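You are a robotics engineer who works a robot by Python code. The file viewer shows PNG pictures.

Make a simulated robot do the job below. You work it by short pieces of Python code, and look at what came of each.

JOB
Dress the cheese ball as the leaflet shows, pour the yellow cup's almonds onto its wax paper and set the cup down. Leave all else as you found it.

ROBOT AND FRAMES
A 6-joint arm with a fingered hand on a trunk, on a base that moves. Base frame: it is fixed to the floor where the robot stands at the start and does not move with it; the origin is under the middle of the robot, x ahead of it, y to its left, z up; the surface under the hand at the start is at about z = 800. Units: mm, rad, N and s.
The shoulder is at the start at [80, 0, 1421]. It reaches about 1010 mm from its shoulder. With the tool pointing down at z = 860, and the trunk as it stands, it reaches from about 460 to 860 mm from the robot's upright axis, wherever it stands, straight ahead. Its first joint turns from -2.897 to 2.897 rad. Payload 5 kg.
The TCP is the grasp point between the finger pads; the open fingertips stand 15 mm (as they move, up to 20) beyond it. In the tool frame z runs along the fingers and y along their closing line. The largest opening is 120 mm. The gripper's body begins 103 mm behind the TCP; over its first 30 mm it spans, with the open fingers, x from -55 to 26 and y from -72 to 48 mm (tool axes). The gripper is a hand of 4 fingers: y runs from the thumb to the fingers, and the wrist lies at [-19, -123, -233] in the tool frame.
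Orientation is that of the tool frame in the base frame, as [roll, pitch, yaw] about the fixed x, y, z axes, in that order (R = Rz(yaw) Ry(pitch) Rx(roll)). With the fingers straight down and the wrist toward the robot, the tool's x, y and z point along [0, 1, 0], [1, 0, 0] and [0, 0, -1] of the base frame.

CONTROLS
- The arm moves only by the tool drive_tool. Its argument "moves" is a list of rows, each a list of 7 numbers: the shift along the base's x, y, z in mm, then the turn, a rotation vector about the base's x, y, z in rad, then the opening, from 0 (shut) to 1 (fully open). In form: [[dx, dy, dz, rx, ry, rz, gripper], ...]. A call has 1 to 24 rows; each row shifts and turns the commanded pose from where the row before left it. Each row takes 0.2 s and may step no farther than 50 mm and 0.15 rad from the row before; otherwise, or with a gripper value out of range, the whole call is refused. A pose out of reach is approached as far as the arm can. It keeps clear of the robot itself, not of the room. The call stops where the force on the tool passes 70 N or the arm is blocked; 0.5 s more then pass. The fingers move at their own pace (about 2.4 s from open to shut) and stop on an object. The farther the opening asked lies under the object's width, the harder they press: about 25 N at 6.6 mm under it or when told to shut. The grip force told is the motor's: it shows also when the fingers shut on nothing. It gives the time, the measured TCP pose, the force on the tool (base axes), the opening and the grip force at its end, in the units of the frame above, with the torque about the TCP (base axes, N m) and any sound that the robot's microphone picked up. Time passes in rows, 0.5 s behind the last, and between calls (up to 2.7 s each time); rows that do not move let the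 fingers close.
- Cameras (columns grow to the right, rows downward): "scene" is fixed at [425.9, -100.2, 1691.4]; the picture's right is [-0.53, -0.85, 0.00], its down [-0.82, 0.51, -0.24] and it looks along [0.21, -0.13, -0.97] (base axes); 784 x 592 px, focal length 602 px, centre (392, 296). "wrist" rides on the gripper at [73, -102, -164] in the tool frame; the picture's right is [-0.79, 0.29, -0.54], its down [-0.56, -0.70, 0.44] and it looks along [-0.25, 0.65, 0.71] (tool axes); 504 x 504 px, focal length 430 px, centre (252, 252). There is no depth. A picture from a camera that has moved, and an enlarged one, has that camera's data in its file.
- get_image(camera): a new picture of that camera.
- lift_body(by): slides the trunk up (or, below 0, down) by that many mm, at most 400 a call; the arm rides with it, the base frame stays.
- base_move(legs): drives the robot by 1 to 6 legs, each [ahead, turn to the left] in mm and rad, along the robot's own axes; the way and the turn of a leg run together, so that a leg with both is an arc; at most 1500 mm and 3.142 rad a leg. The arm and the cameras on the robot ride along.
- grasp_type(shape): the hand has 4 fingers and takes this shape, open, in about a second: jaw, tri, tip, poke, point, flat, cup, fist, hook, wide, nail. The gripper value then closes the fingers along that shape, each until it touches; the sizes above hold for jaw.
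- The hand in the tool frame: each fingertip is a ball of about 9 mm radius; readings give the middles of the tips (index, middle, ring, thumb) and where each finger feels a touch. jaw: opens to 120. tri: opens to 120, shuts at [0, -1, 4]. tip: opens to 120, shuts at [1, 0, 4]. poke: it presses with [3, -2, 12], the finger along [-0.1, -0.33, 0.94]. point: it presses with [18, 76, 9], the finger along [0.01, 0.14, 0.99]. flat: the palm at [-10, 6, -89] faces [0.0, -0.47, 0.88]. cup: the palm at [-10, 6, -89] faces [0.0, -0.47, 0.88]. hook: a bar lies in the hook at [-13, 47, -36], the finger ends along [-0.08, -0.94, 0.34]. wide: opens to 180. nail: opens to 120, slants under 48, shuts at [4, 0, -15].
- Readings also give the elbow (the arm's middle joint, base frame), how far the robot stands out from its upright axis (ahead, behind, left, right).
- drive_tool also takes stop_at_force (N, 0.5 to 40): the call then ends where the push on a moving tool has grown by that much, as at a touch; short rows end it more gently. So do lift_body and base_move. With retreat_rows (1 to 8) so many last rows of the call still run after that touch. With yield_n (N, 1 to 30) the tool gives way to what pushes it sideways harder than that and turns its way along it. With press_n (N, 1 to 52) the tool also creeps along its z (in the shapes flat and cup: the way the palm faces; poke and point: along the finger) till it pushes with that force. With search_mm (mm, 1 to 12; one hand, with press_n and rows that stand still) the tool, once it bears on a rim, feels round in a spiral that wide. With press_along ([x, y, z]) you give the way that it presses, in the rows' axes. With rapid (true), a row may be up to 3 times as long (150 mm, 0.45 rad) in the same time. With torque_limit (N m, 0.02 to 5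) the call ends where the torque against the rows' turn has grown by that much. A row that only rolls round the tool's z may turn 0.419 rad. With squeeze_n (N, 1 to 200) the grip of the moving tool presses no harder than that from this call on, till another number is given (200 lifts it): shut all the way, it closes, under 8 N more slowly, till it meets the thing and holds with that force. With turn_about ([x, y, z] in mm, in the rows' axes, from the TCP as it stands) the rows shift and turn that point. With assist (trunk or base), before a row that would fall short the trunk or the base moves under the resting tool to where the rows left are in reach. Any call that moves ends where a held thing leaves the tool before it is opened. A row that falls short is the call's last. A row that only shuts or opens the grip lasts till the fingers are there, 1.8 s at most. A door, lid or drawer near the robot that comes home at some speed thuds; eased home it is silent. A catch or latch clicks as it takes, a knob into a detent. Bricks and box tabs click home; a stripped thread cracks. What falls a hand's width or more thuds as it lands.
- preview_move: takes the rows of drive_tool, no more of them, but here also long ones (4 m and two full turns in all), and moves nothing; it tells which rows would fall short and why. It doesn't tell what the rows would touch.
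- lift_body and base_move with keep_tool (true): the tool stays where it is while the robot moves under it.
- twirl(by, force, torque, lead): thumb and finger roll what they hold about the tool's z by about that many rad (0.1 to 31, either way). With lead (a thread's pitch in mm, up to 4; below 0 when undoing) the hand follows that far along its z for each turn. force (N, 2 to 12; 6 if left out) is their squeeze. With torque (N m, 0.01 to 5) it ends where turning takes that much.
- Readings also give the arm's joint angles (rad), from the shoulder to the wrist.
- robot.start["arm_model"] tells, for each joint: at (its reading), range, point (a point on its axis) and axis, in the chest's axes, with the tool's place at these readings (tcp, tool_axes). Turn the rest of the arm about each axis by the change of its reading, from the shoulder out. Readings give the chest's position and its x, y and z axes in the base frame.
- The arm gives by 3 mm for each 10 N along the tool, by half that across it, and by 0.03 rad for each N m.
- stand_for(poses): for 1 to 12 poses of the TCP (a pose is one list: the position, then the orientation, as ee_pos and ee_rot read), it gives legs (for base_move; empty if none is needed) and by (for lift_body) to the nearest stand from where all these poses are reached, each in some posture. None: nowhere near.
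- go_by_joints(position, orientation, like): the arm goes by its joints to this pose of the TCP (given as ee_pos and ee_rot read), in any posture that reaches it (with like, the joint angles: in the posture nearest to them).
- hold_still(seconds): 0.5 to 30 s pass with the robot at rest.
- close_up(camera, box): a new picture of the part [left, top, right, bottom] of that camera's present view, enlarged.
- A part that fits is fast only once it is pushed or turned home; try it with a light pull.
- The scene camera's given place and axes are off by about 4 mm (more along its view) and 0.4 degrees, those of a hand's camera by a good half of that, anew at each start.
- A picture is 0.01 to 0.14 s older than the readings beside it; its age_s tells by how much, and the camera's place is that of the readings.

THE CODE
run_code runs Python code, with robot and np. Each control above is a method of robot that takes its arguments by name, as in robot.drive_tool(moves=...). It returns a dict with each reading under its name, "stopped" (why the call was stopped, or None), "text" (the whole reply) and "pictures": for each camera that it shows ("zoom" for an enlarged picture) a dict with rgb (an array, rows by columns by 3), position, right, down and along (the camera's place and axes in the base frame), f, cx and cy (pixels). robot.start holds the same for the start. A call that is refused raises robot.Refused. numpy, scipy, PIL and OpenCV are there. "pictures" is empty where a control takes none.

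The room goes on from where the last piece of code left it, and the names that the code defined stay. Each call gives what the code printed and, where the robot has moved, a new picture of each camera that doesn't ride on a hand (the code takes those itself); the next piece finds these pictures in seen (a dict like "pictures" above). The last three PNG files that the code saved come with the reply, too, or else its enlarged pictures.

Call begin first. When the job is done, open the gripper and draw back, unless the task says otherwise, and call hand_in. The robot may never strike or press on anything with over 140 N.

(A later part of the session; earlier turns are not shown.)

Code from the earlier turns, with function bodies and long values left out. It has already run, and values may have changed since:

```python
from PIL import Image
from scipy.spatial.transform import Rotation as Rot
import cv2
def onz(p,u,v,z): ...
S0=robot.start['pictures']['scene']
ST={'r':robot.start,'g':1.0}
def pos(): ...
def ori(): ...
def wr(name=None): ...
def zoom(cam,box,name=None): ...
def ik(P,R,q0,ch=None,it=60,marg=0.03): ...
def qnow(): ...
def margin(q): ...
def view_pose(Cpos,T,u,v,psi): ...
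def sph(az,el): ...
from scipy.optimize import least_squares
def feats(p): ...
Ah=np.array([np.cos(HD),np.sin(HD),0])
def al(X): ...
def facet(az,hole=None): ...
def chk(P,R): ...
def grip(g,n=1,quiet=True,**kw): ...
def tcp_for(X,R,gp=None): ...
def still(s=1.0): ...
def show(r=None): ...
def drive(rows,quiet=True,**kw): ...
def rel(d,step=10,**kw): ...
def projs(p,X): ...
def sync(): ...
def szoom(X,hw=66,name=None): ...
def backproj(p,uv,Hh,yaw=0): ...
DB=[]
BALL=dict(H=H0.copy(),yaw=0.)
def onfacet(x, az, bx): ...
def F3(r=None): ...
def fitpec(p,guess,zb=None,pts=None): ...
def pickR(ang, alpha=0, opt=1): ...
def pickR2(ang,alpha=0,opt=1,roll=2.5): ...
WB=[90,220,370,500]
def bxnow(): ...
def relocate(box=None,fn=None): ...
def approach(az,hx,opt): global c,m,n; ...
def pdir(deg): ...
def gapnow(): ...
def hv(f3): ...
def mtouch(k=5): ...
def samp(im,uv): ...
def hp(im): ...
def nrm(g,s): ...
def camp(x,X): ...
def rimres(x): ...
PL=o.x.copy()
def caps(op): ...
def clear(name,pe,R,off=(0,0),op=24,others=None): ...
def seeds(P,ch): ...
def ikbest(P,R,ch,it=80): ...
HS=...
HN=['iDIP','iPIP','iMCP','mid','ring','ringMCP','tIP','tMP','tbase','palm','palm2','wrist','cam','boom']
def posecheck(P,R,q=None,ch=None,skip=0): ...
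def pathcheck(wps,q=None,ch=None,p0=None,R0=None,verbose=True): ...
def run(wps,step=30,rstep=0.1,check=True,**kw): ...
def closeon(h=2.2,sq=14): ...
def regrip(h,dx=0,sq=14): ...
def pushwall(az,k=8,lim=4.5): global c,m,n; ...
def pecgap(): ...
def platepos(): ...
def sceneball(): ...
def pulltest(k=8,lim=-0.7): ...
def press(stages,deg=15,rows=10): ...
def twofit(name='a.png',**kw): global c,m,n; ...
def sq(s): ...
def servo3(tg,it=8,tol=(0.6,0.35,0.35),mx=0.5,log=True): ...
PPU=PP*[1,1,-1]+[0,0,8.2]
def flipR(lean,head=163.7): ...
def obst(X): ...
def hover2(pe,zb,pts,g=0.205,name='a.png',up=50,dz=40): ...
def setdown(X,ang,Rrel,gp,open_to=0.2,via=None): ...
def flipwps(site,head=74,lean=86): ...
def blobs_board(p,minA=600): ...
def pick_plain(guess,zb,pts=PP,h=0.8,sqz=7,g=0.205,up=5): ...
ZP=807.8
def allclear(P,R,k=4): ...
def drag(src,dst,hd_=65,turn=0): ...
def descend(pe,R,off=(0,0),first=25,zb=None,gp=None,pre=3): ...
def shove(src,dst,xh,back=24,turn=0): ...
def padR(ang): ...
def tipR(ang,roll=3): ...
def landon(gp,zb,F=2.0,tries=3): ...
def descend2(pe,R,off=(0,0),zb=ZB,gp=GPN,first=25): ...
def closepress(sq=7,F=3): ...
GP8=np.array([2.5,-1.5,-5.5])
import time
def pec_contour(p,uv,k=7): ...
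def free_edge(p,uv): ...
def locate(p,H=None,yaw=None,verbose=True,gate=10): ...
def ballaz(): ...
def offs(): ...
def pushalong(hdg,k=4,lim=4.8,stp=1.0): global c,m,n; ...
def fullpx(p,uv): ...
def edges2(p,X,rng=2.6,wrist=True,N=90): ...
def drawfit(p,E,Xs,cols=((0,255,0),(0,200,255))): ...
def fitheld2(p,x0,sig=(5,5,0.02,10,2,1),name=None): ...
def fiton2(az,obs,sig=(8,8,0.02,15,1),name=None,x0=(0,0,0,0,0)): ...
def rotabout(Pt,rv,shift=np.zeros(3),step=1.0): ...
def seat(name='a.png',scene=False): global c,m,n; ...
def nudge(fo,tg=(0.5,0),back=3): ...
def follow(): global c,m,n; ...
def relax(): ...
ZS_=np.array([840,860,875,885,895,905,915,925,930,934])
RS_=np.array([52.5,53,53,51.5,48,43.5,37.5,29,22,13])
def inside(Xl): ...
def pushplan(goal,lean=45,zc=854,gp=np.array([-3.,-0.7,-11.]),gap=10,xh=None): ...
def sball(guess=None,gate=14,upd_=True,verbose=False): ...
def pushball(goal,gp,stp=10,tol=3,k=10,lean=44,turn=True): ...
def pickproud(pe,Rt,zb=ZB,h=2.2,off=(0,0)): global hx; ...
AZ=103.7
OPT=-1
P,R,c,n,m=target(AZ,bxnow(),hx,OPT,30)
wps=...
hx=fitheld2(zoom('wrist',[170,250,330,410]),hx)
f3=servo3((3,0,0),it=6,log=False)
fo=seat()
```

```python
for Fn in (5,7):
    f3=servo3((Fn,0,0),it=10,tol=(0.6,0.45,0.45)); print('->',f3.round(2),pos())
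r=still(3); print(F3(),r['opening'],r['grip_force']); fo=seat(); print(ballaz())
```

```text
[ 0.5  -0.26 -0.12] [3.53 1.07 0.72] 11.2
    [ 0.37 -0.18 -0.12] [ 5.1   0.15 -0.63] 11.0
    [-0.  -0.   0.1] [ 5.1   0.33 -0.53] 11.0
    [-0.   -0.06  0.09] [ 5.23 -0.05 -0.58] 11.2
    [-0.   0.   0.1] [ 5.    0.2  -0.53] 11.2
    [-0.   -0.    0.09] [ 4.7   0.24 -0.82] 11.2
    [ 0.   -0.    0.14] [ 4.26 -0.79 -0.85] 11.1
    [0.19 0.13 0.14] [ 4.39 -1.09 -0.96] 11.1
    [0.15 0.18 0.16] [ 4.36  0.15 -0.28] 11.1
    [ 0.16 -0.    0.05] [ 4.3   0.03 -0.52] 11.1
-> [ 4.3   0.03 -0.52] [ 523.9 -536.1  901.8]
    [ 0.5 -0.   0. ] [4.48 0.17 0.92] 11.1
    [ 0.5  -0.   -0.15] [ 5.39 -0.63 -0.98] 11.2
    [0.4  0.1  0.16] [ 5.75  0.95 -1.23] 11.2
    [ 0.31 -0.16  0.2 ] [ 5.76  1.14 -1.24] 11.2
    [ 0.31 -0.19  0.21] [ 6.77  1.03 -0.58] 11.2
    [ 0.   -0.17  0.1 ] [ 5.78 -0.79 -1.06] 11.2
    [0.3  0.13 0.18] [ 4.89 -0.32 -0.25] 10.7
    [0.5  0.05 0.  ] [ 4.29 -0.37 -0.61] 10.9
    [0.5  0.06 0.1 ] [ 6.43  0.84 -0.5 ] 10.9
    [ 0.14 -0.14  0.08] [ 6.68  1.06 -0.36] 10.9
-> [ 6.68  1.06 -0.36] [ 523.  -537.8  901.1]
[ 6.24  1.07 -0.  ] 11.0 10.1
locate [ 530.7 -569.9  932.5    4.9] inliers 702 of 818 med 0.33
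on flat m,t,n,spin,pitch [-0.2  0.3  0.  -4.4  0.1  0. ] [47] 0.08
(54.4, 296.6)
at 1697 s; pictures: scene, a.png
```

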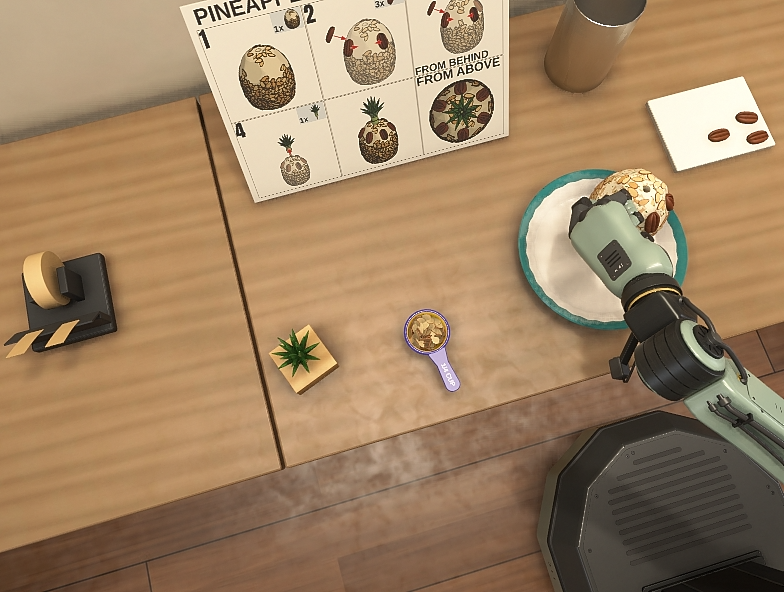

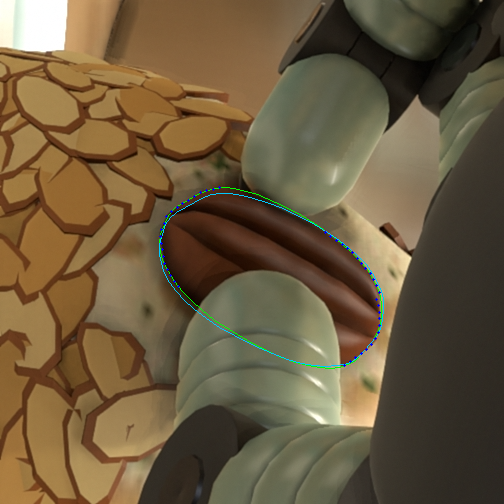

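```python
f3=servo3((7.4,0.5,0),it=5,tol=(0.5,0.7,0.6)); r=still(2); print('peak',F3())
f3=servo3((5.6,0,0),it=7,tol=(0.9,0.45,0.45)); print('->',f3.round(2)); r=still(2); print(F3())
relax(); print(posecheck(pos(),ori()))
r=drive([[0,0,0,0,0,0,0.17]]*5); r=still(1); show(); z1=zoom('wrist',[170,250,330,410])
r=drive([[0,0,0,0,0,0,0.24]]*4); r=still(1); show(); z2=zoom('wrist',[170,250,330,410])
Image.fromarray(np.hstack([z1['rgb'],z2['rgb']])).save('a.png')
```

```text
[ 0.21 -0.12  0.  ] [ 6.44  1.38 -0.16] 10.8
    [ 0.24 -0.15  0.  ] [7.04 0.79 0.13] 10.8
peak [ 6.74  1.01 -0.24]
    [-0.33 -0.13  0.06] [ 6.86  0.92 -0.24] 10.8
    [-0.32 -0.15  0.  ] [ 5.67 -0.09 -0.15] 10.8
-> [ 5.67 -0.09 -0.15]
[ 5.22  0.11 -0.26]
6 [ 5.15  0.3  -0.07] 11.6 6.4
3 [ 4.54  0.36 -0.34] 12.5 2.5
1.5 [ 4.36 -0.03 -0.36] 12.2 1.3
(7, 'tIP', 'ball')
[523.4, -538.9, 900.9] F [-0.14, -0.2, 0.01] op 22.0 gf 0.0 (array([  3.9,  20.3, -15.1]), array([  2.8, -20.4, -16.5])) touch None None
[523.4, -538.9, 900.9] F [0.11, 0.31, -0.25] op 28.6 gf 0.0 (array([  3.6,  24.4, -15.2]), array([  3.7, -24.3, -16.4])) touch None None
at 1719 s; pictures: scene, a.png
```

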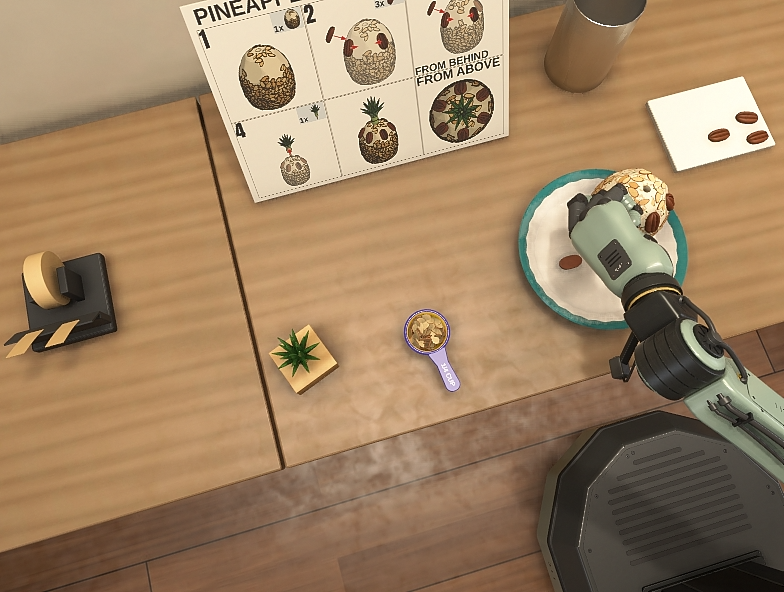

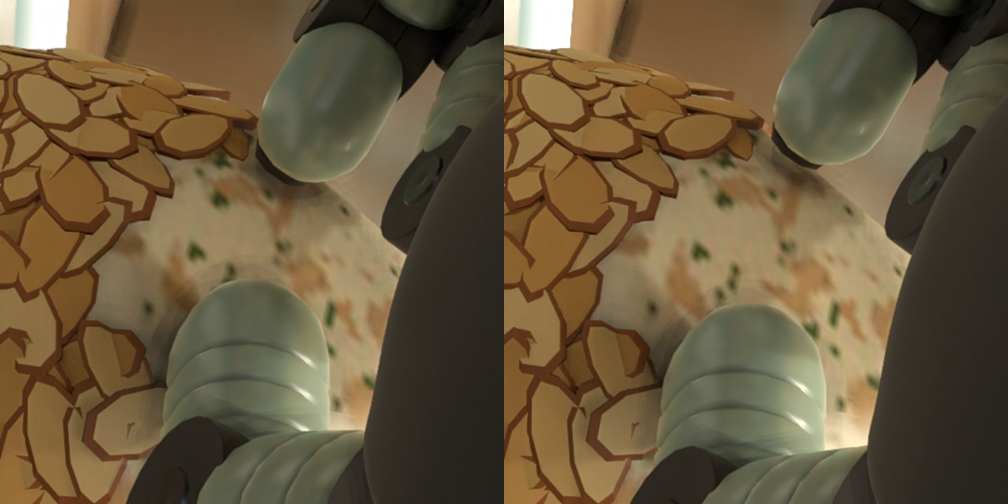

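```python
z1=zoom('wrist',WB); x1,_=locate(z1)
r=rel(n*6,step=1); r=rel(n*45,step=6); r=drive([[0,0,0,0,0,0,0.24]],squeeze_n=10)
run([(ST['C']+n*30+[0,0,60],None),(np.array([400,-450,1030.]),pickR(100))],step=25,rstep=0.08); r=still(0.5)
print(platepos(), sball(verbose=True))
zS=szoom(BALL['H']-[0,0,25],50,'a.png')
```

```text
locate [ 532.2 -570.7  933.5    5. ] inliers 860 of 980 med 0.3
 wp [ 501. -473. 1001.] ok True margin 0.59 minJ2 0.11 jump 0.04 (67, 'tIP', 'ball') [-0.86  0.17  0.    1.94 -0.93 -1.42 -0.23]
 wp [ 400. -450. 1030.] ok True margin 0.10 minJ2 0.15 jump 0.10 (123, 'iDIP', 'ball') [-0.54  0.15  0.    2.4  -0.06 -1.9   0.05]
locate [ 531.1 -567.   942.7    4.9] inliers 1655 of 2078 med 0.19
[ 506.8 -523.1] (array([ 531.2, -572. ,  934. ,    4.9]), np.int64(1655))
at 1727 s; pictures: scene, a.png
```

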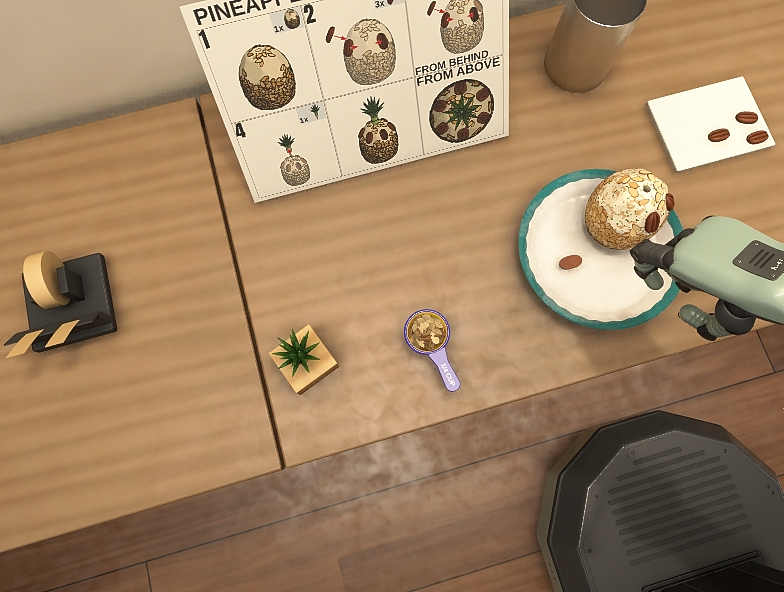

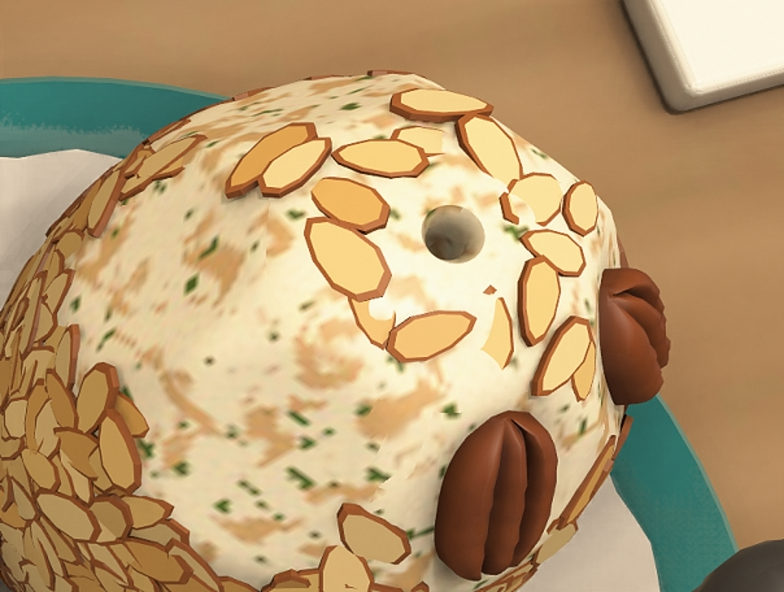

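```python
PL[:2]=[506.8,-523.1]
Tb=BALL['H']-[0,0,35]; q0=qnow(); VP={}
for el in (30,50,68):
    for az in range(0,360,30):
        best=None
        for psi in np.radians(np.arange(-180,180,20)):
            P,R=view_pose(Tb+275*sph(az,el),Tb,120,190,psi)
            cl=posecheck(P,R)
            if cl[0]<25: continue
            q,ok=ik(P,R,q0,it=60)
            if not ok or q[5]>0 or q[1]<-0.15 or margin(q)<0.12: continue
            cl=posecheck(P,R,q)
            if cl[0]<25: continue
            sc=min(margin(q),0.4)+min(cl[0],50)/200-0.08*np.abs(q-q0).sum()
            if best is None or sc>best[0]: best=(sc,P,R,q,cl,psi)
        if best: VP[(az,el)]=best; print(az,el,round(np.degrees(best[5])),best[1].round(),round(margin(best[3]),2),best[4],best[3].round(1))
```

```text
120 30 -160 [ 565. -497.  995.] 0.38 (57, 'iDIP', 'ball') [-0.8  0.5  0.   1.2 -1.1 -1.6 -1.3]
150 30 -60 [ 453. -608.  992.] 0.4 (65, 'iDIP', 'ball') [-0.6 -0.   0.   2.2 -0.8 -1.4 -0.3]
180 30 -40 [ 468. -656.  968.] 0.32 (64, 'iDIP', 'ball') [-0.1 -0.1  0.   2.2  0.1 -1.1 -0.7]
210 30 40 [ 452. -667.  876.] 0.66 (51, 'iDIP', 'ball') [ 0.3  0.   0.   1.8  0.9 -1.4 -0.3]
240 30 40 [ 510. -694.  876.] 0.37 (51, 'iDIP', 'ball') [ 0.3  0.5  0.   1.1  1.  -1.6 -0.8]
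270 30 -20 [ 620. -650.  942.] 0.28 (61, 'iDIP', 'ball') [ 0.1  1.   0.   0.3  1.  -1.7 -2.2]
90 50 160 [ 620. -516.  969.] 0.29 (55, 'iDIP', 'ball') [-0.7  0.9  0.   0.6 -0.7 -1.7 -1.5]
120 50 -160 [ 583. -528. 1005.] 0.26 (60, 'iDIP', 'ball') [-0.7  0.6  0.   1.4 -0.8 -1.7 -1.5]
150 50 -20 [ 435. -620.  966.] 0.27 (62, 'iDIP', 'ball') [-0.4  0.1  0.   2.2 -0.4 -1.7  0.2]
180 50 0 [ 449. -655.  946.] 0.4 (60, 'iDIP', 'ball') [-0.   0.1  0.   2.2  0.1 -1.6 -0.1]
210 50 40 [ 451. -667.  917.] 0.33 (55, 'iDIP', 'ball') [ 0.2  0.2  0.   1.9  0.5 -1.7 -0.1]
240 50 40 [ 509. -695.  917.] 0.21 (55, 'iDIP', 'ball') [ 0.2  0.5  0.   1.4  0.6 -1.8 -0.6]
270 50 40 [ 574. -689.  917.] 0.27 (55, 'iDIP', 'ball') [ 0.1  0.9  0.   0.6  0.6 -1.7 -1.1]
30 68 60 [ 624. -503.  949.] 0.13 (57, 'iDIP', 'ball') [-0.5  1.   0.   0.5 -0.1 -1.9 -2.3]
60 68 160 [ 624. -589.  983.] 0.31 (58, 'iDIP', 'ball') [-0.4  1.1  0.   0.3 -0.4 -1.7 -1.2]
90 68 -180 [ 614. -569.  994.] 0.15 (59, 'iDIP', 'ball') [-0.5  0.8  0.   1.  -0.5 -1.9 -1.4]
120 68 -160 [ 600. -557. 1004.] 0.15 (61, 'iDIP', 'ball') [-0.5  0.7  0.   1.4 -0.4 -1.9 -1.6]
150 68 -120 [ 580. -585. 1015.] 0.16 (63, 'iDIP', 'ball') [-0.4  0.5  0.   1.7 -0.3 -1.8 -1.5]
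180 68 -60 [ 549. -642. 1003.] 0.14 (64, 'iDIP', 'ball') [-0.2  0.5  0.   1.8 -0.1 -1.9 -1. ]
210 68 -20 [ 545. -667.  981.] 0.13 (63, 'iDIP', 'ball') [-0.1  0.5  0.   1.7  0.2 -1.9 -0.9]
240 68 -20 [ 591. -647.  981.] 0.13 (63, 'iDIP', 'ball') [-0.1  0.7  0.   1.4  0.3 -1.9 -1.3]
270 68 20 [ 598. -660.  960.] 0.14 (60, 'iDIP', 'ball') [-0.1  0.8  0.   1.   0.3 -1.9 -1.2]
300 68 60 [ 600. -665.  949.] 0.31 (57, 'iDIP', 'ball') [-0.1  1.1  0.   0.3  0.2 -1.7 -1.1]
330 68 20 [ 641. -558.  960.] 0.26 (60, 'iDIP', 'ball') [-0.3  1.2  0.   0.3  0.2 -1.7 -2.2]
at 1727 s; pictures: none, as the robot has not moved
```

```python
def pathok(wps,mincl=12,minm=0.06):
    q=qnow(); p=ST['C']; R=ST['CR']
    for P1,R1 in wps:
        P1=np.array(P1,float); R1=R if R1 is None else R1; rv=(R1*R.inv()).as_rotvec(); N=int(max(np.linalg.norm(P1-p)/20,np.linalg.norm(rv)/0.08))+1
        for i in range(1,N+1):
            Pi=p+(P1-p)*i/N; Ri=Rot.from_rotvec(rv*i/N)*R; qn,ok=ik(Pi,Ri,q,it=60)
            if not ok or np.abs(qn-q).max()>0.35 or margin(qn)<minm or qn[1]<-0.2 or posecheck(Pi,Ri,qn)[0]<mincl: return False
            q=qn
        p,R=P1,R1
    return True
def travel(P,R,mincl=20,step=30):
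    p0,R0=ST['C'],ST['CR']; Rm=Rot.from_rotvec((R*R0.inv()).as_rotvec()/2)*R0; Pm=(p0+P)/2
    out=Pm-BALL['H']; out[2]=0; out/=np.linalg.norm(out)+1e-9
    for wps in ([(P,R)],[(Pm+[0,0,40],Rm),(P,R)],[(Pm+out*50,Rm),(P,R)],[(Pm+[0,0,90],Rm),(P,R)],[(Pm-Ah*50+[0,0,20],Rm),(P,R)],[(Pm-Ah*50+[0,0,70],Rm),(P,R)]):
        if pathok(wps,mincl): run(wps,step=step,rstep=0.1,check=False); return True
    return False
VW={}
def tour(keys):
    for k in keys:
        _,P,R,q,cl,psi=VP[k]
        if not travel(P,R): print(k,'no way'); continue
        r=still(1.0); VW[k]=zoom('wrist',[20,90,220,290]); VW[k]['ball']=bxnow().copy()
        x,ni=locate(VW[k],verbose=False); print(k,x.round(1),ni)
tour([(150,50),(150,30),(180,30),(180,50),(210,50),(210,30),(240,30),(240,50),(270,50),(300,68),(270,68),(240,68),(210,68),(180,68),(150,68),(120,68),(120,50),(120,30),(90,50),(90,68),(60,68)])
ims=[cv2.resize(v['rgb'],(300,300)) for v in VW.values()]; ims+=[ims[0]*0]*(-len(ims)%5)
Image.fromarray(np.vstack([np.hstack(ims[i:i+5]) for i in range(0,len(ims),5)])).save('a.png')
```

```text
(150, 50) [ 532.4 -572.1  934.6    4.6] 2151
(150, 30) [ 532.6 -572.4  934.     4.7] 1517
(180, 30) [ 532.3 -572.   935.1    4.7] 1038
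(180, 50) [ 532.3 -572.6  934.5    4.6] 1506
(210, 50) [ 531.1 -574.5  933.3    4.6] 729
(210, 30) [ 531.8 -573.5  932.9    4.7] 362
(240, 30) [ 530.4 -574.5  934.6    4.1] 98
(240, 50) [ 533.1 -573.5  934.3    4.1] 235
(270, 50) [ 533.3 -571.8  936.     3.9] 127
(300, 68) [ 531.7 -572.   932.3    4.4] 264
(270, 68) [ 532.9 -571.8  933.9    4.3] 312
(240, 68) [ 530.6 -572.1  933.2    4.3] 409
(210, 68) [ 532.5 -572.6  934.2    4.4] 645
(180, 68) [ 532.1 -571.8  935.3    4.6] 886
(150, 68) [ 530.7 -571.2  932.     4.5] 1051
(120, 68) [ 530.4 -571.9  933.     4.6] 1102
(120, 50) [ 530.5 -572.4  931.8    4.7] 1869
(120, 30) [ 530.8 -573.2  930.8    4.6] 1861
(90, 50) [ 531.  -572.2  931.4    4.6] 1851
(90, 68) [ 530.7 -571.2  933.6    4.5] 1076
(60, 68) [ 531.7 -571.   932.2    4.5] 726
at 1779 s; pictures: scene, a.png
```

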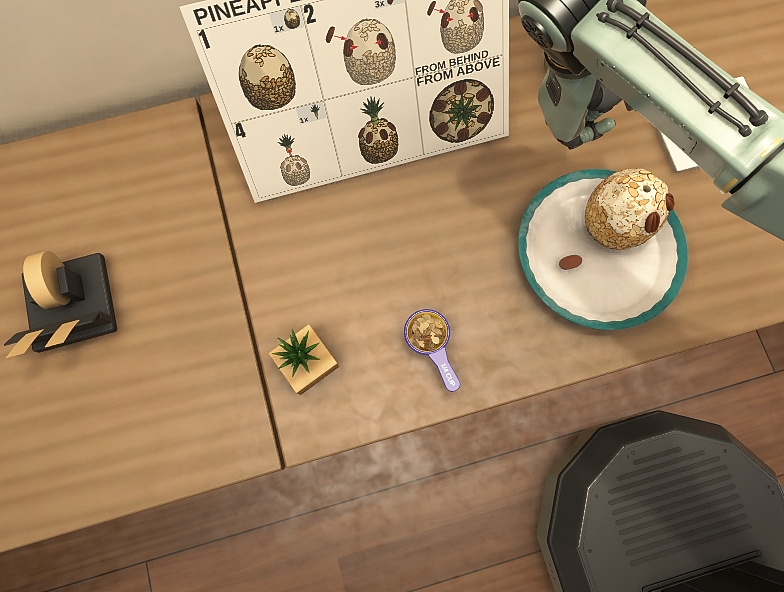

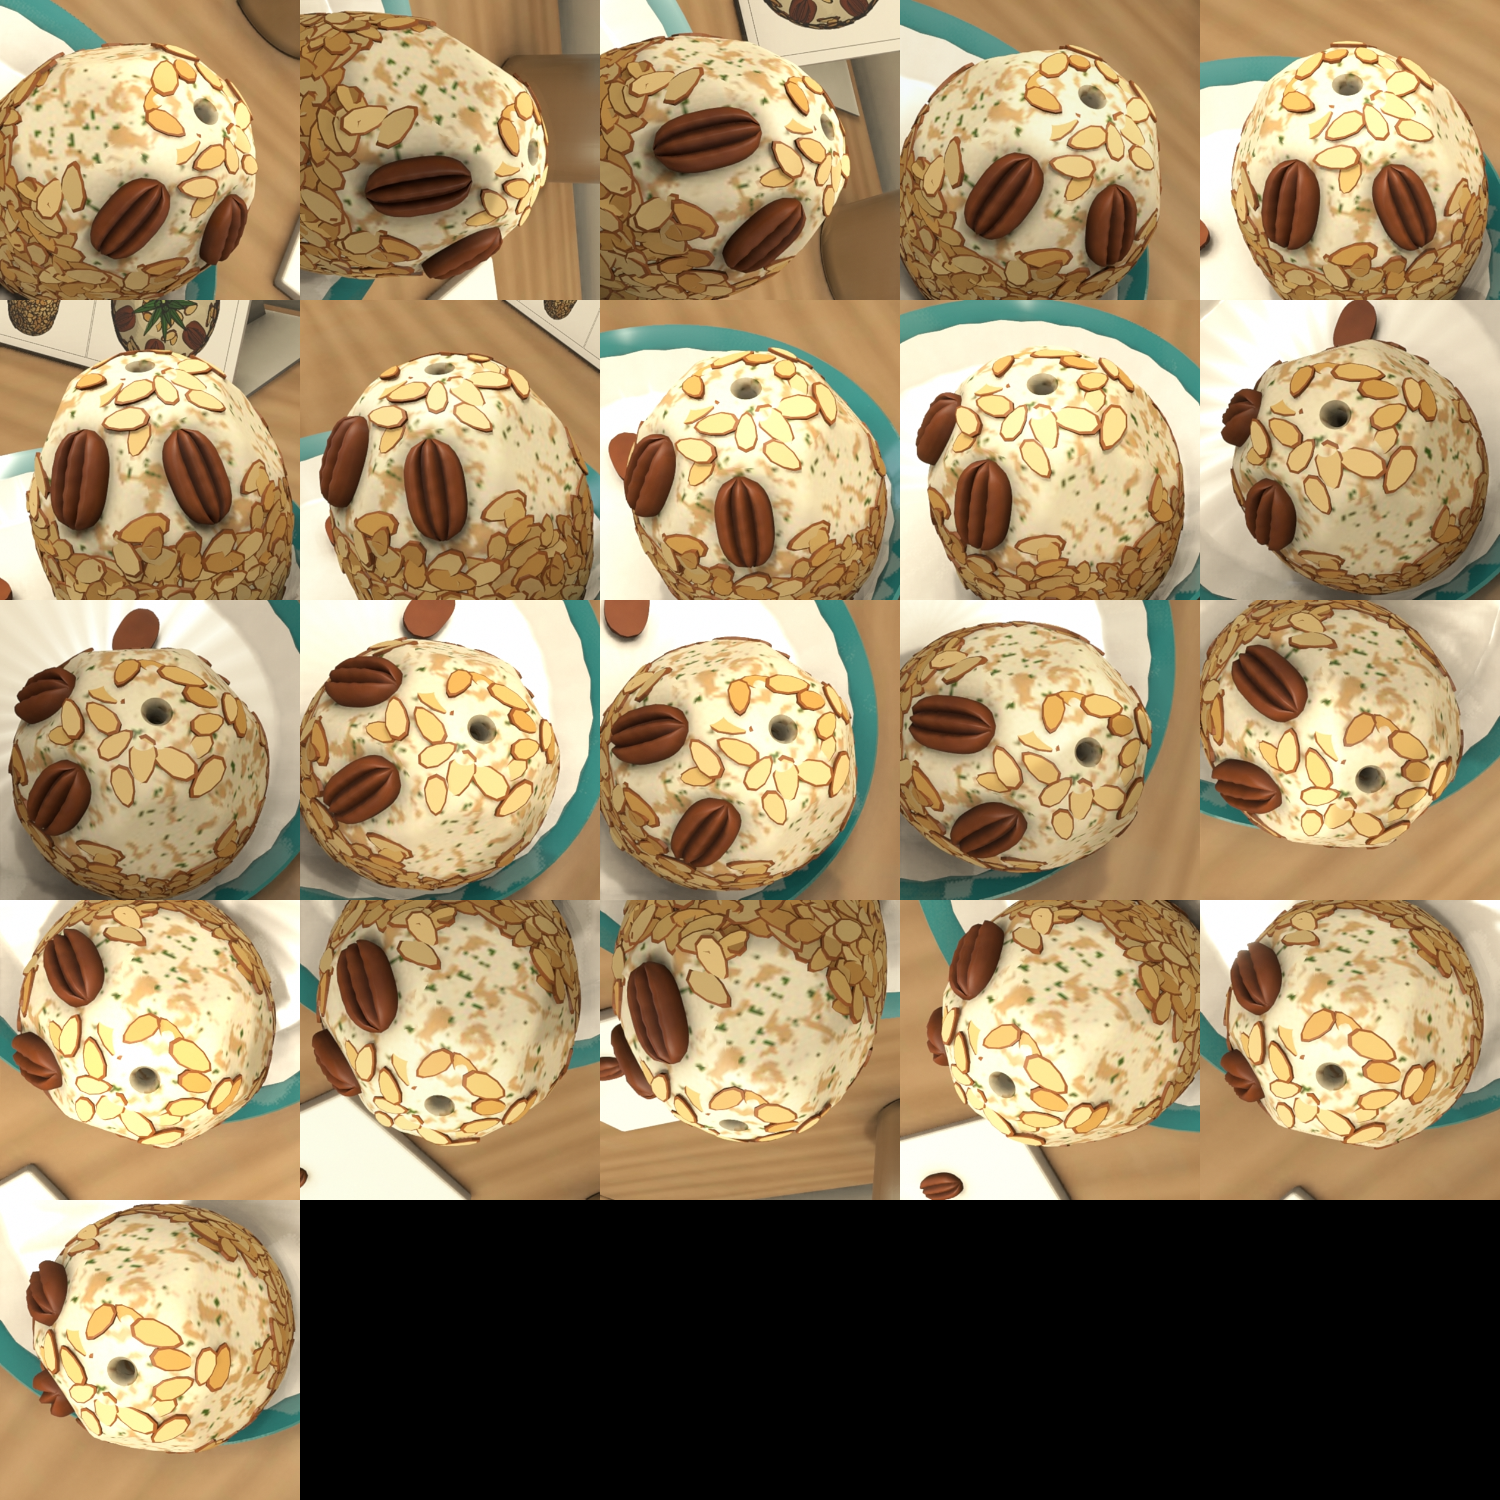

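```python
from scipy.sparse import lil_matrix, coo_matrix
KS=list(VW); FE={}
for k in KS:
    p=VW[k]; x,_=locate(p,verbose=False); p['loc']=x; uv,d=feats(p); X,ok=backproj(p,uv,x[:3],x[3]); FE[k]=(uv[ok],d[ok],X[ok])
def build_tracks(KS,FE):
    par={}
    def fd(a):
        while par.setdefault(a,a)!=a: par[a]=par[par[a]]; a=par[a]
        return a
    bf=cv2.BFMatcher()
    for i,a in enumerate(KS):
        for j in range(i+1,len(KS)):
            b=KS[j]
            if sph(*a[:2])@sph(*b[:2])<np.cos(np.radians(48)): continue
            for m1,m2 in bf.knnMatch(FE[a][1],FE[b][1],k=2):
                if m1.distance<0.7*m2.distance and np.linalg.norm(FE[a][2][m1.queryIdx]-FE[b][2][m1.trainIdx])<3.5: par[fd((i,m1.queryIdx))]=fd((j,m1.trainIdx))
    T={}
    for a in list(par): T.setdefault(fd(a),[]).append(a)
    return [t for t in T.values() if len(t)>=3 and len({i for i,_ in t})==len(t)]
TR=build_tracks(KS,FE); print(len(TR),sum(map(len,TR)))
def bundle(KS,FE,TR,iters=12):
    # ball frame: origin hole, reference yaw
    nc=len(KS); C=[];Rm=[]
    for k in KS:
        p=VW[k]; x=p['loc']; Ri=Rot.from_euler('z',-x[3],degrees=True); C.append(Ri.apply(p['position']-x[:3])); Rm.append(Ri.apply(np.array([p['right'],p['down'],p['along']])))
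    C0=np.array(C); R0=np.array(Rm); C=C0.copy(); Rm=R0.copy()
    ci=np.array([i for t in TR for i,_ in t]); pi=np.array([j for j,t in enumerate(TR) for _ in t]); uv=np.array([FE[KS[i]][0][f_] for t in TR for i,f_ in t])
    X=np.array([np.mean([FE[KS[i]][2][f_] for i,f_ in t],0) for t in TR]); ff=np.array([VW[k]['f'] for k in KS])[ci]; cc=np.array([[VW[k]['cx'],VW[k]['cy']] for k in KS])[ci]
    from scipy.sparse.linalg import spsolve
    import scipy.sparse as sp
    for it in range(iters):
        Y=np.einsum('nij,nj->ni',Rm[ci],X[pi]-C[ci]); e=ff[:,None]*Y[:,:2]/Y[:,2:]+cc-uv; en=np.linalg.norm(e,axis=1); w_=1/np.sqrt(1+(en/(2.0 if it<4 else 0.6))**2)/0.4
        Jy=np.zeros((len(ci),2,3)); Jy[:,0,0]=Jy[:,1,1]=ff/Y[:,2]; Jy[:,:,2]=-ff[:,None]*Y[:,:2]/Y[:,2:]**2
        JX=Jy@Rm[ci]; Sk=np.zeros((len(ci),3,3)); Sk[:,0,1]=Y[:,2];Sk[:,0,2]=-Y[:,1];Sk[:,1,0]=-Y[:,2];Sk[:,1,2]=Y[:,0];Sk[:,2,0]=Y[:,1];Sk[:,2,1]=-Y[:,0]
        J=np.concatenate([-JX,Jy@Sk,JX],2)*w_[:,None,None]; cols=np.c_[ci[:,None]*6+np.arange(6),6*nc+pi[:,None]*3+np.arange(3)]
        A=coo_matrix((J.ravel(),(np.repeat(np.arange(2*len(ci)),9),np.repeat(cols,2,0).ravel())),shape=(2*len(ci),6*nc+3*len(X))).tocsr(); b=(e*w_[:,None]).ravel()
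        pw=np.r_[np.tile([1/2.]*3+[1/0.008]*3,nc),np.full(3*len(X),1e-3)]; pe_=np.r_[np.c_[C-C0,Rot.from_matrix(Rm@R0.transpose(0,2,1)).as_rotvec()].ravel(),np.zeros(3*len(X))]
        Hh=(A.T@A+sp.diags(pw**2)).tocsr(); g=A.T@b+pw**2*pe_; k6=6*nc
        Hpp=Hh[k6:,k6:].tobsr((3,3)); Hi=sp.bsr_matrix((np.linalg.inv(Hpp.data),Hpp.indices,Hpp.indptr),shape=Hpp.shape); Hcp=Hh[:k6,k6:]
        dc=-np.linalg.solve((Hh[:k6,:k6]-Hcp@Hi@Hcp.T).toarray(),g[:k6]-Hcp@(Hi@g[k6:])); dp=-(Hi@(g[k6:]+Hcp.T@dc))
        dc=dc.reshape(-1,6); C+=dc[:,:3]; Rm=Rot.from_rotvec(dc[:,3:]).as_matrix()@Rm; X+=dp.reshape(-1,3)
    print('median px',np.median(en).round(2),'cam shift rms',np.sqrt(((C-C0)**2).mean()).round(2))
    bad=np.zeros(len(X)); np.maximum.at(bad,pi,en)
    cams={k:dict(VW[k],position=C[i],right=Rm[i][0],down=Rm[i][1],along=Rm[i][2]) for i,k in enumerate(KS)}
    return X,bad,cams
XB,bad,CB=bundle(KS,FE,TR); good=bad<1.2; print(good.sum())
def planes(XB,good):
    for az in (43.7,103.7,163.7,223.7,283.7,343.7):
        cc,nn,mm=facet(az,np.zeros(3)); D=XB[good]-cc; L=np.c_[D@mm,D@np.cross(nn,mm),D@nn]; s=((L[:,0]/19)**2+(L[:,1]/14)**2<1)&(np.abs(L[:,2])<2.2)
        if s.sum()<8: print(az,'few',s.sum()); continue
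        o=least_squares(lambda x:L[s,2]-x[0]-x[1]*L[s,0]-x[2]*L[s,1],[0,0,0],loss='cauchy',f_scale=0.1)
        print(az,s.sum(),'offset %.2f slope m %.1f deg, t %.1f deg'%(o.x[0],*np.degrees(o.x[1:])),'res',np.median(np.abs(o.fun)).round(2))
planes(XB,good)
```

```text
1558 7922
median px 0.25 cam shift rms 0.39
1200
43.7 19 offset -0.13 slope m -0.1 deg, t 0.2 deg res 0.06
103.7 109 offset -0.33 slope m -0.1 deg, t 0.4 deg res 0.04
163.7 18 offset -0.25 slope m -0.1 deg, t 0.0 deg res 0.05
223.7 23 offset 0.00 slope m 0.2 deg, t 0.6 deg res 0.05
283.7 65 offset 0.24 slope m 0.0 deg, t 0.6 deg res 0.08
343.7 few 0
at 1779 s; pictures: none, as the robot has not moved
```

```python
B0=np.zeros(4)
def fitstuck(az,cams,name=None):
    nn=sph(az,30); obs=[(cams[k],B0,False) for k in cams if sph(k[0]-4.6,k[1])@nn>0.72]
    x=fiton2(az,obs,sig=(8,8,3,15,5),x0=(1,0,0,0,0))
    if name:
        Image.fromarray(np.hstack([drawfit(p,[],[onfacet(x,az,B0),onfacet(np.zeros(5),az,B0)]) for p,_,_ in obs[:3]])).save(name)
    return x
fa=fitstuck(163.7,CB,'a.png'); fb=fitstuck(223.7,CB,'b.png')
```

```text
on flat m,t,n,spin,pitch [ 1.4 -0.  -0.1  1.  -0.3  0.1] [90, 90, 90, 90, 90, 90, 90, 90, 90, 90] 0.12
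on flat m,t,n,spin,pitch [0.6 0.7 0.2 2.5 0.3 0.1] [90, 90, 90, 90, 90, 90, 87, 87, 88] 0.11
at 1779 s; pictures: a.png, b.png
```

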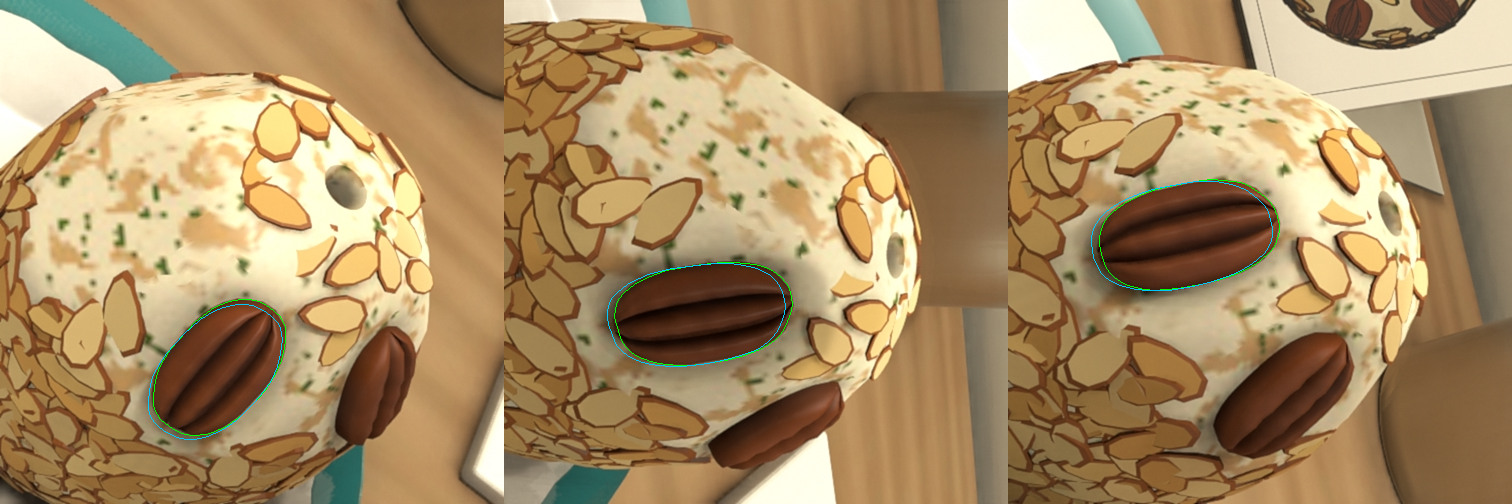

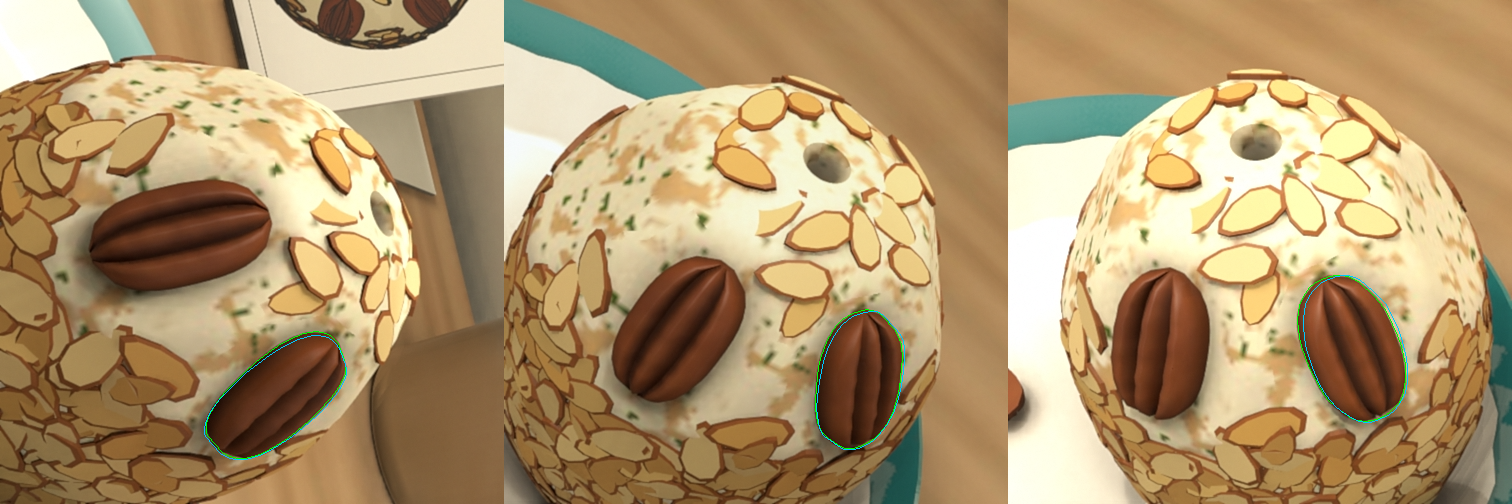

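```python
DB_OLD=list(DB)
for i,k in enumerate(KS):
    if k[0] in (150,180) and k[1]!=68: continue
    p=CB[k]; uv,d=FE[k][:2]; X,ok=backproj(p,uv,np.zeros(3),0)
    for j,t in enumerate(TR):
        if good[j]:
            for ii,f_ in t:
                if ii==i: X[f_]=XB[j]
    for az,fx in ((163.7,fa),(223.7,fb)):
        h=cv2.convexHull(projs(p,onfacet(fx,az,B0)).astype(np.float32)); ok&=np.array([cv2.pointPolygonTest(h,(float(u),float(v)),True)<-4 for u,v in uv])
    DB.append((X[ok],d[ok]))
print(len(DB),sum(len(d[0]) for d in DB))
print(travel(*VP[(120,68)][1:3]), travel(np.array([500,-470,990.]),pickR(95)))
zf=szoom(np.array([525,-470,815.]),40); X=onz(S0,570,262,ZP+8+8); print(X); t0=time.time(); print(sball(),time.time()-t0)
w=wr('a.png')
```

```text
26 48412
True True
[ 514.167 -470.381  823.8  ]
(array([ 531. , -572.1,  934. ,    4.9]), np.int64(565)) 30.882726430892944
at 1785 s; pictures: scene, a.png
```

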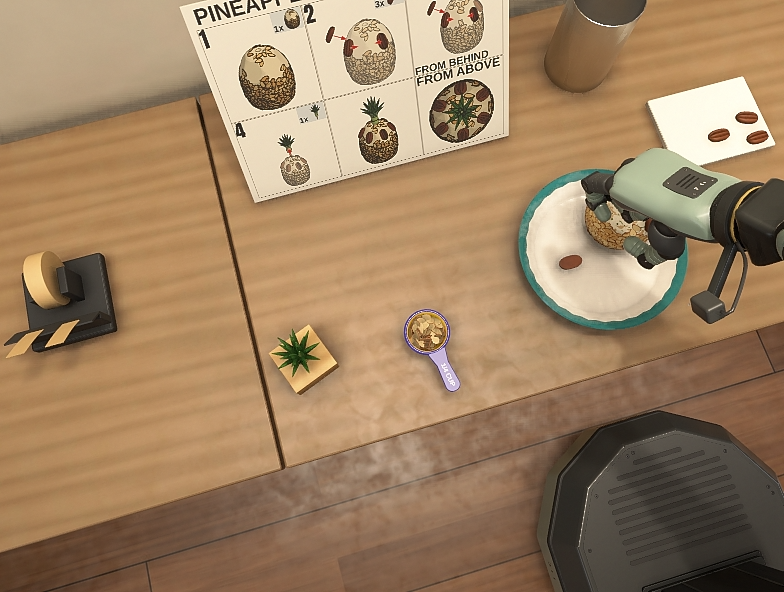

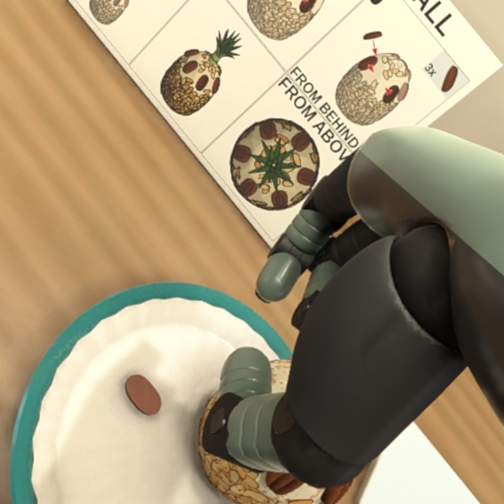

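```python
def packdb():
    global XA,DA,NA
    XA=np.vstack([d[0] for d in DB]); DA=np.vstack([d[1] for d in DB]).astype(np.float32); DA/=np.linalg.norm(DA,axis=1)[:,None]
    NA=np.stack([(inside(XA+e)-inside(XA-e)) for e in np.eye(3)],-1); NA/=np.linalg.norm(NA,axis=1)[:,None]+1e-9
packdb()
def locate(p,H=None,yaw=None,verbose=True,gate=10,f_=None):
    H=BALL['H'] if H is None else H; yaw=BALL['yaw'] if yaw is None else yaw
    uv,d=f_ or feats(p); d=d/np.linalg.norm(d,axis=1)[:,None]; Rz=Rot.from_euler('z',yaw,degrees=True); W=Rz.apply(XA)+H; V=p['position']-W; V/=np.linalg.norm(V,axis=1)[:,None]
    idx=np.where((Rz.apply(NA)*V).sum(1)>0.25)[0]; pu=projs(p,W[idx]); sc=np.linalg.norm(H-p['position'])/p['f']; G=gate/sc
    cell=np.floor(pu/G).astype(int); qc=np.floor(uv/G).astype(int); U=[];Xs=[]
    for cx_,cy_ in {tuple(a) for a in qc}:
        di=idx[(cell[:,0]==cx_)&(cell[:,1]==cy_)]; qi=np.where((np.abs(qc[:,0]-cx_)<=1)&(np.abs(qc[:,1]-cy_)<=1))[0]
        if len(di)==0 or len(qi)<5: continue
        D2=np.sqrt(np.maximum(2-2*DA[di]@d[qi].T,0)); o=np.argpartition(D2,1,axis=1)[:,:2]; a=np.take_along_axis(D2,o,1); g=(a[:,0]<0.72*a[:,1])&(a[:,0]<0.5)
        U.append(uv[qi[o[g,0]]]); Xs.append(XA[di[g]])
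    x=np.r_[H,yaw]
    if not U or sum(map(len,U))<8: print('locate: no matches'); return x,0
    U=np.vstack(U);Xs=np.vstack(Xs)
    if len(U)>2500: s=np.random.default_rng(0).choice(len(U),2500,replace=False); U=U[s];Xs=Xs[s]
    res=lambda x,s:(projs(p,Rot.from_euler('z',x[3],degrees=True).apply(Xs[s])+x[:3])-U[s])*sc
    def f(x,s): return np.r_[res(x,s).ravel(),(x[2]-H[2])*0.3,(x[3]-yaw)*0.05]
    al_=np.ones(len(U),bool); e=res(x,al_); g=np.linalg.norm(e,axis=1)<gate
    if g.sum()<8: print('locate: no matches'); return x,0
    eg=e[g][::max(1,g.sum()//500)]; cnt=(np.linalg.norm(eg[:,None]-eg[None],axis=2)<1.5).sum(1); e0=eg[cnt.argmax()]
    s=np.linalg.norm(e-e0,axis=1)<3.0
    for fs,th in ((1.0,2.0),(0.5,1.2),(0.4,1.0)):
        x=least_squares(f,x,args=(s,),loss='cauchy',f_scale=fs).x; e=np.linalg.norm(res(x,al_),axis=1); s=e<th
    if verbose: print('locate',x.round(1),'inliers',s.sum(),'of',g.sum(),'med',np.median(e[s]).round(2) if s.any() else None)
    return x,s.sum()
t0=time.time(); locate(VW[(120,30)]); locate(VW[(270,50)]); locate(z1); print(time.time()-t0)
X=onz(w,143,394,ZP+8); pe0,e=fitpec(zoom('wrist',[90,340,200,450]),np.array([X[0],X[1],70.]),ZP,PPU); print(pe0,e,np.linalg.norm(pe0[:2]-PL[:2]))
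for ang in (pe0[2],pe0[2]-180):
  for ln in (-5,3,8):
    Rt=pickR2(ang,ln,-1,1.5); print(round(ang),ln,[posecheck(tcp_for(np.r_[pe0[:2],ZP+dz],Rt,GP8),Rt) for dz in (0,20,50)],chk(tcp_for(np.r_[pe0[:2],ZP],Rt,GP8),Rt))
```

```text
locate [ 530.6 -573.3  930.9    4.6] inliers 2228 of 2382 med 0.16
locate [ 532.8 -571.4  935.5    4.5] inliers 1978 of 2258 med 0.04
locate [ 532.  -570.7  933.6    4.8] inliers 1132 of 1380 med 0.34
2.7910876274108887
[ 517.829 -475.224   72.559] 0.1331202492603717 49.130331693534295
73 -5 [(-18, 'ringMCP', 'ball'), (-16, 'ring', 'ball'), (-13, 'ring', 'ball')] (True, 0.75)
73 3 [(-29, 'ringMCP', 'ball'), (-24, 'ringMCP', 'ball'), (-20, 'ring', 'ball')] (True, 0.83)
73 8 [(-36, 'ringMCP', 'ball'), (-31, 'ringMCP', 'ball'), (-23, 'ring', 'ball')] (True, 0.88)
-107 -5 [(5, 'tbase', 'ball'), (12, 'tbase', 'ball'), (16, 'tMP', 'ball')] (False, 0.1)
-107 3 [(6, 'tIP', 'plate'), (19, 'tMP', 'ball'), (20, 'tIP', 'ball')] (False, 0.03)
-107 8 [(6, 'tIP', 'plate'), (22, 'tIP', 'ball'), (22, 'tIP', 'ball')] (False, 0.03)
at 1785 s; pictures: 1975_zoom.png
```

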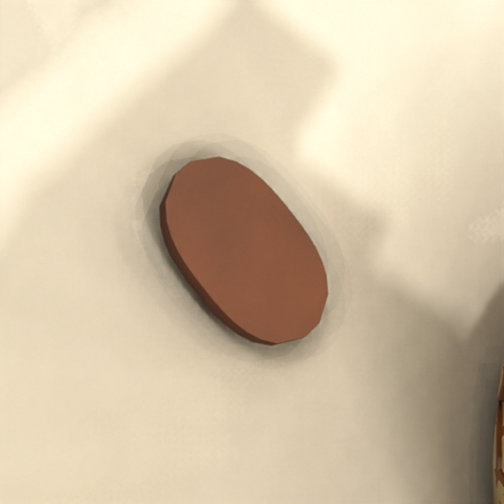

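```python
HS2=np.array(HS); HS2=np.vstack([HS2,[-14,55,-55,13],[-36,55,-57,13],[-36,42,-35,12],[-14,42,-33,12]])
def ballclear(P,R,HS_=None):
    HS_=HS2 if HS_ is None else HS_
    X=P+R.apply(HS_[:,:3]); Xl=Rot.from_euler('z',-BALL['yaw'],degrees=True).apply(X-BALL['H'])
    zz=np.r_[np.linspace(-124,-1,42)]; rr=np.interp(zz+934,ZS_,RS_)+1.5
    d=np.hypot(np.hypot(Xl[:,0],Xl[:,1])[:,None]-rr,Xl[:,2:3]-zz).min(1)*np.where(inside(Xl)<0,-1,1)-HS_[:,3]
    i=d.argmin(); return round(d[i]),(HN[i] if i<len(HN) else 'x%d'%i)
for ang in (90,100,110,120):
  for ln in (-10,-3,4):
    Rt=pickR2(ang,ln,-1,1.5); Ps=[tcp_for(np.r_[pe0[:2],ZP+dz],Rt,GP8) for dz in (0,20,50)]
    print(ang,ln,[ballclear(P,Rt) for P in Ps],[posecheck(P,Rt) for P in Ps[:2]],chk(Ps[0],Rt))
```

```text
90 -10 [(-1, 'ring'), (-1, 'ring'), (6, 'ring')] [(-3, 'ring', 'ball'), (-3, 'ring', 'ball')] (True, 0.84)
90 -3 [(-6, 'ring'), (-6, 'ring'), (0, 'ring')] [(-9, 'ringMCP', 'ball'), (-9, 'ring', 'ball')] (True, 0.87)
90 4 [(-15, 'ringMCP'), (-11, 'ring'), (-6, 'ring')] [(-19, 'ringMCP', 'ball'), (-15, 'ringMCP', 'ball')] (True, 0.9)
100 -10 [(6, 'ring'), (6, 'ring'), (12, 'ring')] [(3, 'ring', 'ball'), (3, 'ring', 'ball')] (True, 0.9)
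100 -3 [(1, 'ring'), (1, 'ring'), (6, 'ring')] [(-2, 'ring', 'ball'), (-2, 'ring', 'ball')] (True, 0.9)
100 4 [(-9, 'palm'), (-3, 'ring'), (1, 'ring')] [(-15, 'palm', 'ball'), (-6, 'ringMCP', 'ball')] (True, 0.9)
110 -10 [(13, 'ring'), (13, 'ring'), (19, 'ring')] [(6, 'tIP', 'plate'), (10, 'ring', 'ball')] (True, 0.9)
110 -3 [(4, 'palm'), (9, 'ring'), (14, 'ring')] [(-3, 'palm', 'ball'), (6, 'ring', 'ball')] (True, 0.89)
110 4 [(-10, 'palm'), (2, 'palm'), (9, 'ring')] [(-17, 'palm', 'ball'), (-4, 'palm', 'ball')] (True, 0.87)
120 -10 [(15, 'palm'), (20, 'ring'), (26, 'ring')] [(6, 'tIP', 'plate'), (18, 'ring', 'ball')] (True, 0.91)
120 -3 [(2, 'palm'), (13, 'palm'), (21, 'ring')] [(-4, 'palm', 'ball'), (7, 'palm', 'ball')] (True, 0.86)
120 4 [(-11, 'palm'), (1, 'palm'), (17, 'ring')] [(-17, 'palm', 'ball'), (-5, 'palm', 'ball')] (True, 0.81)
at 1785 s; pictures: none, as the robot has not moved
```

```python
GP10=np.array([5,-1.5,-5.5]); Rt=pickR2(110,-10,-1,1.5); grip(0.29)
P=tcp_for(np.r_[pe0[:2],ZP],Rt,GP10)
run([(P+[0,15,130],Rt),(P+[0,4,30],Rt)],step=15); r=still(0.5)
z=zoom('wrist',[120,240,340,460],'a.png'); pe,e=fitpec(z,pe0,ZP,PPU); sync(); print(pe,e)
```

```text
wp [ 521. -465.  933.] ok True margin 0.37 minJ2 0.21 jump 0.07 (66, 'tIP', 'ball') [-0.48  0.21  0.    1.94 -0.04 -1.46 -0.22]
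 wp [ 521. -476.  833.] ok True margin 0.60 minJ2 0.13 jump 0.06 (12, 'ring', 'ball') [-0.45  0.13  0.    1.74 -0.03 -1.18 -0.24]
[ 517.233 -474.697   69.307] 1.7565805284527423
at 1789 s; pictures: scene, a.png
```

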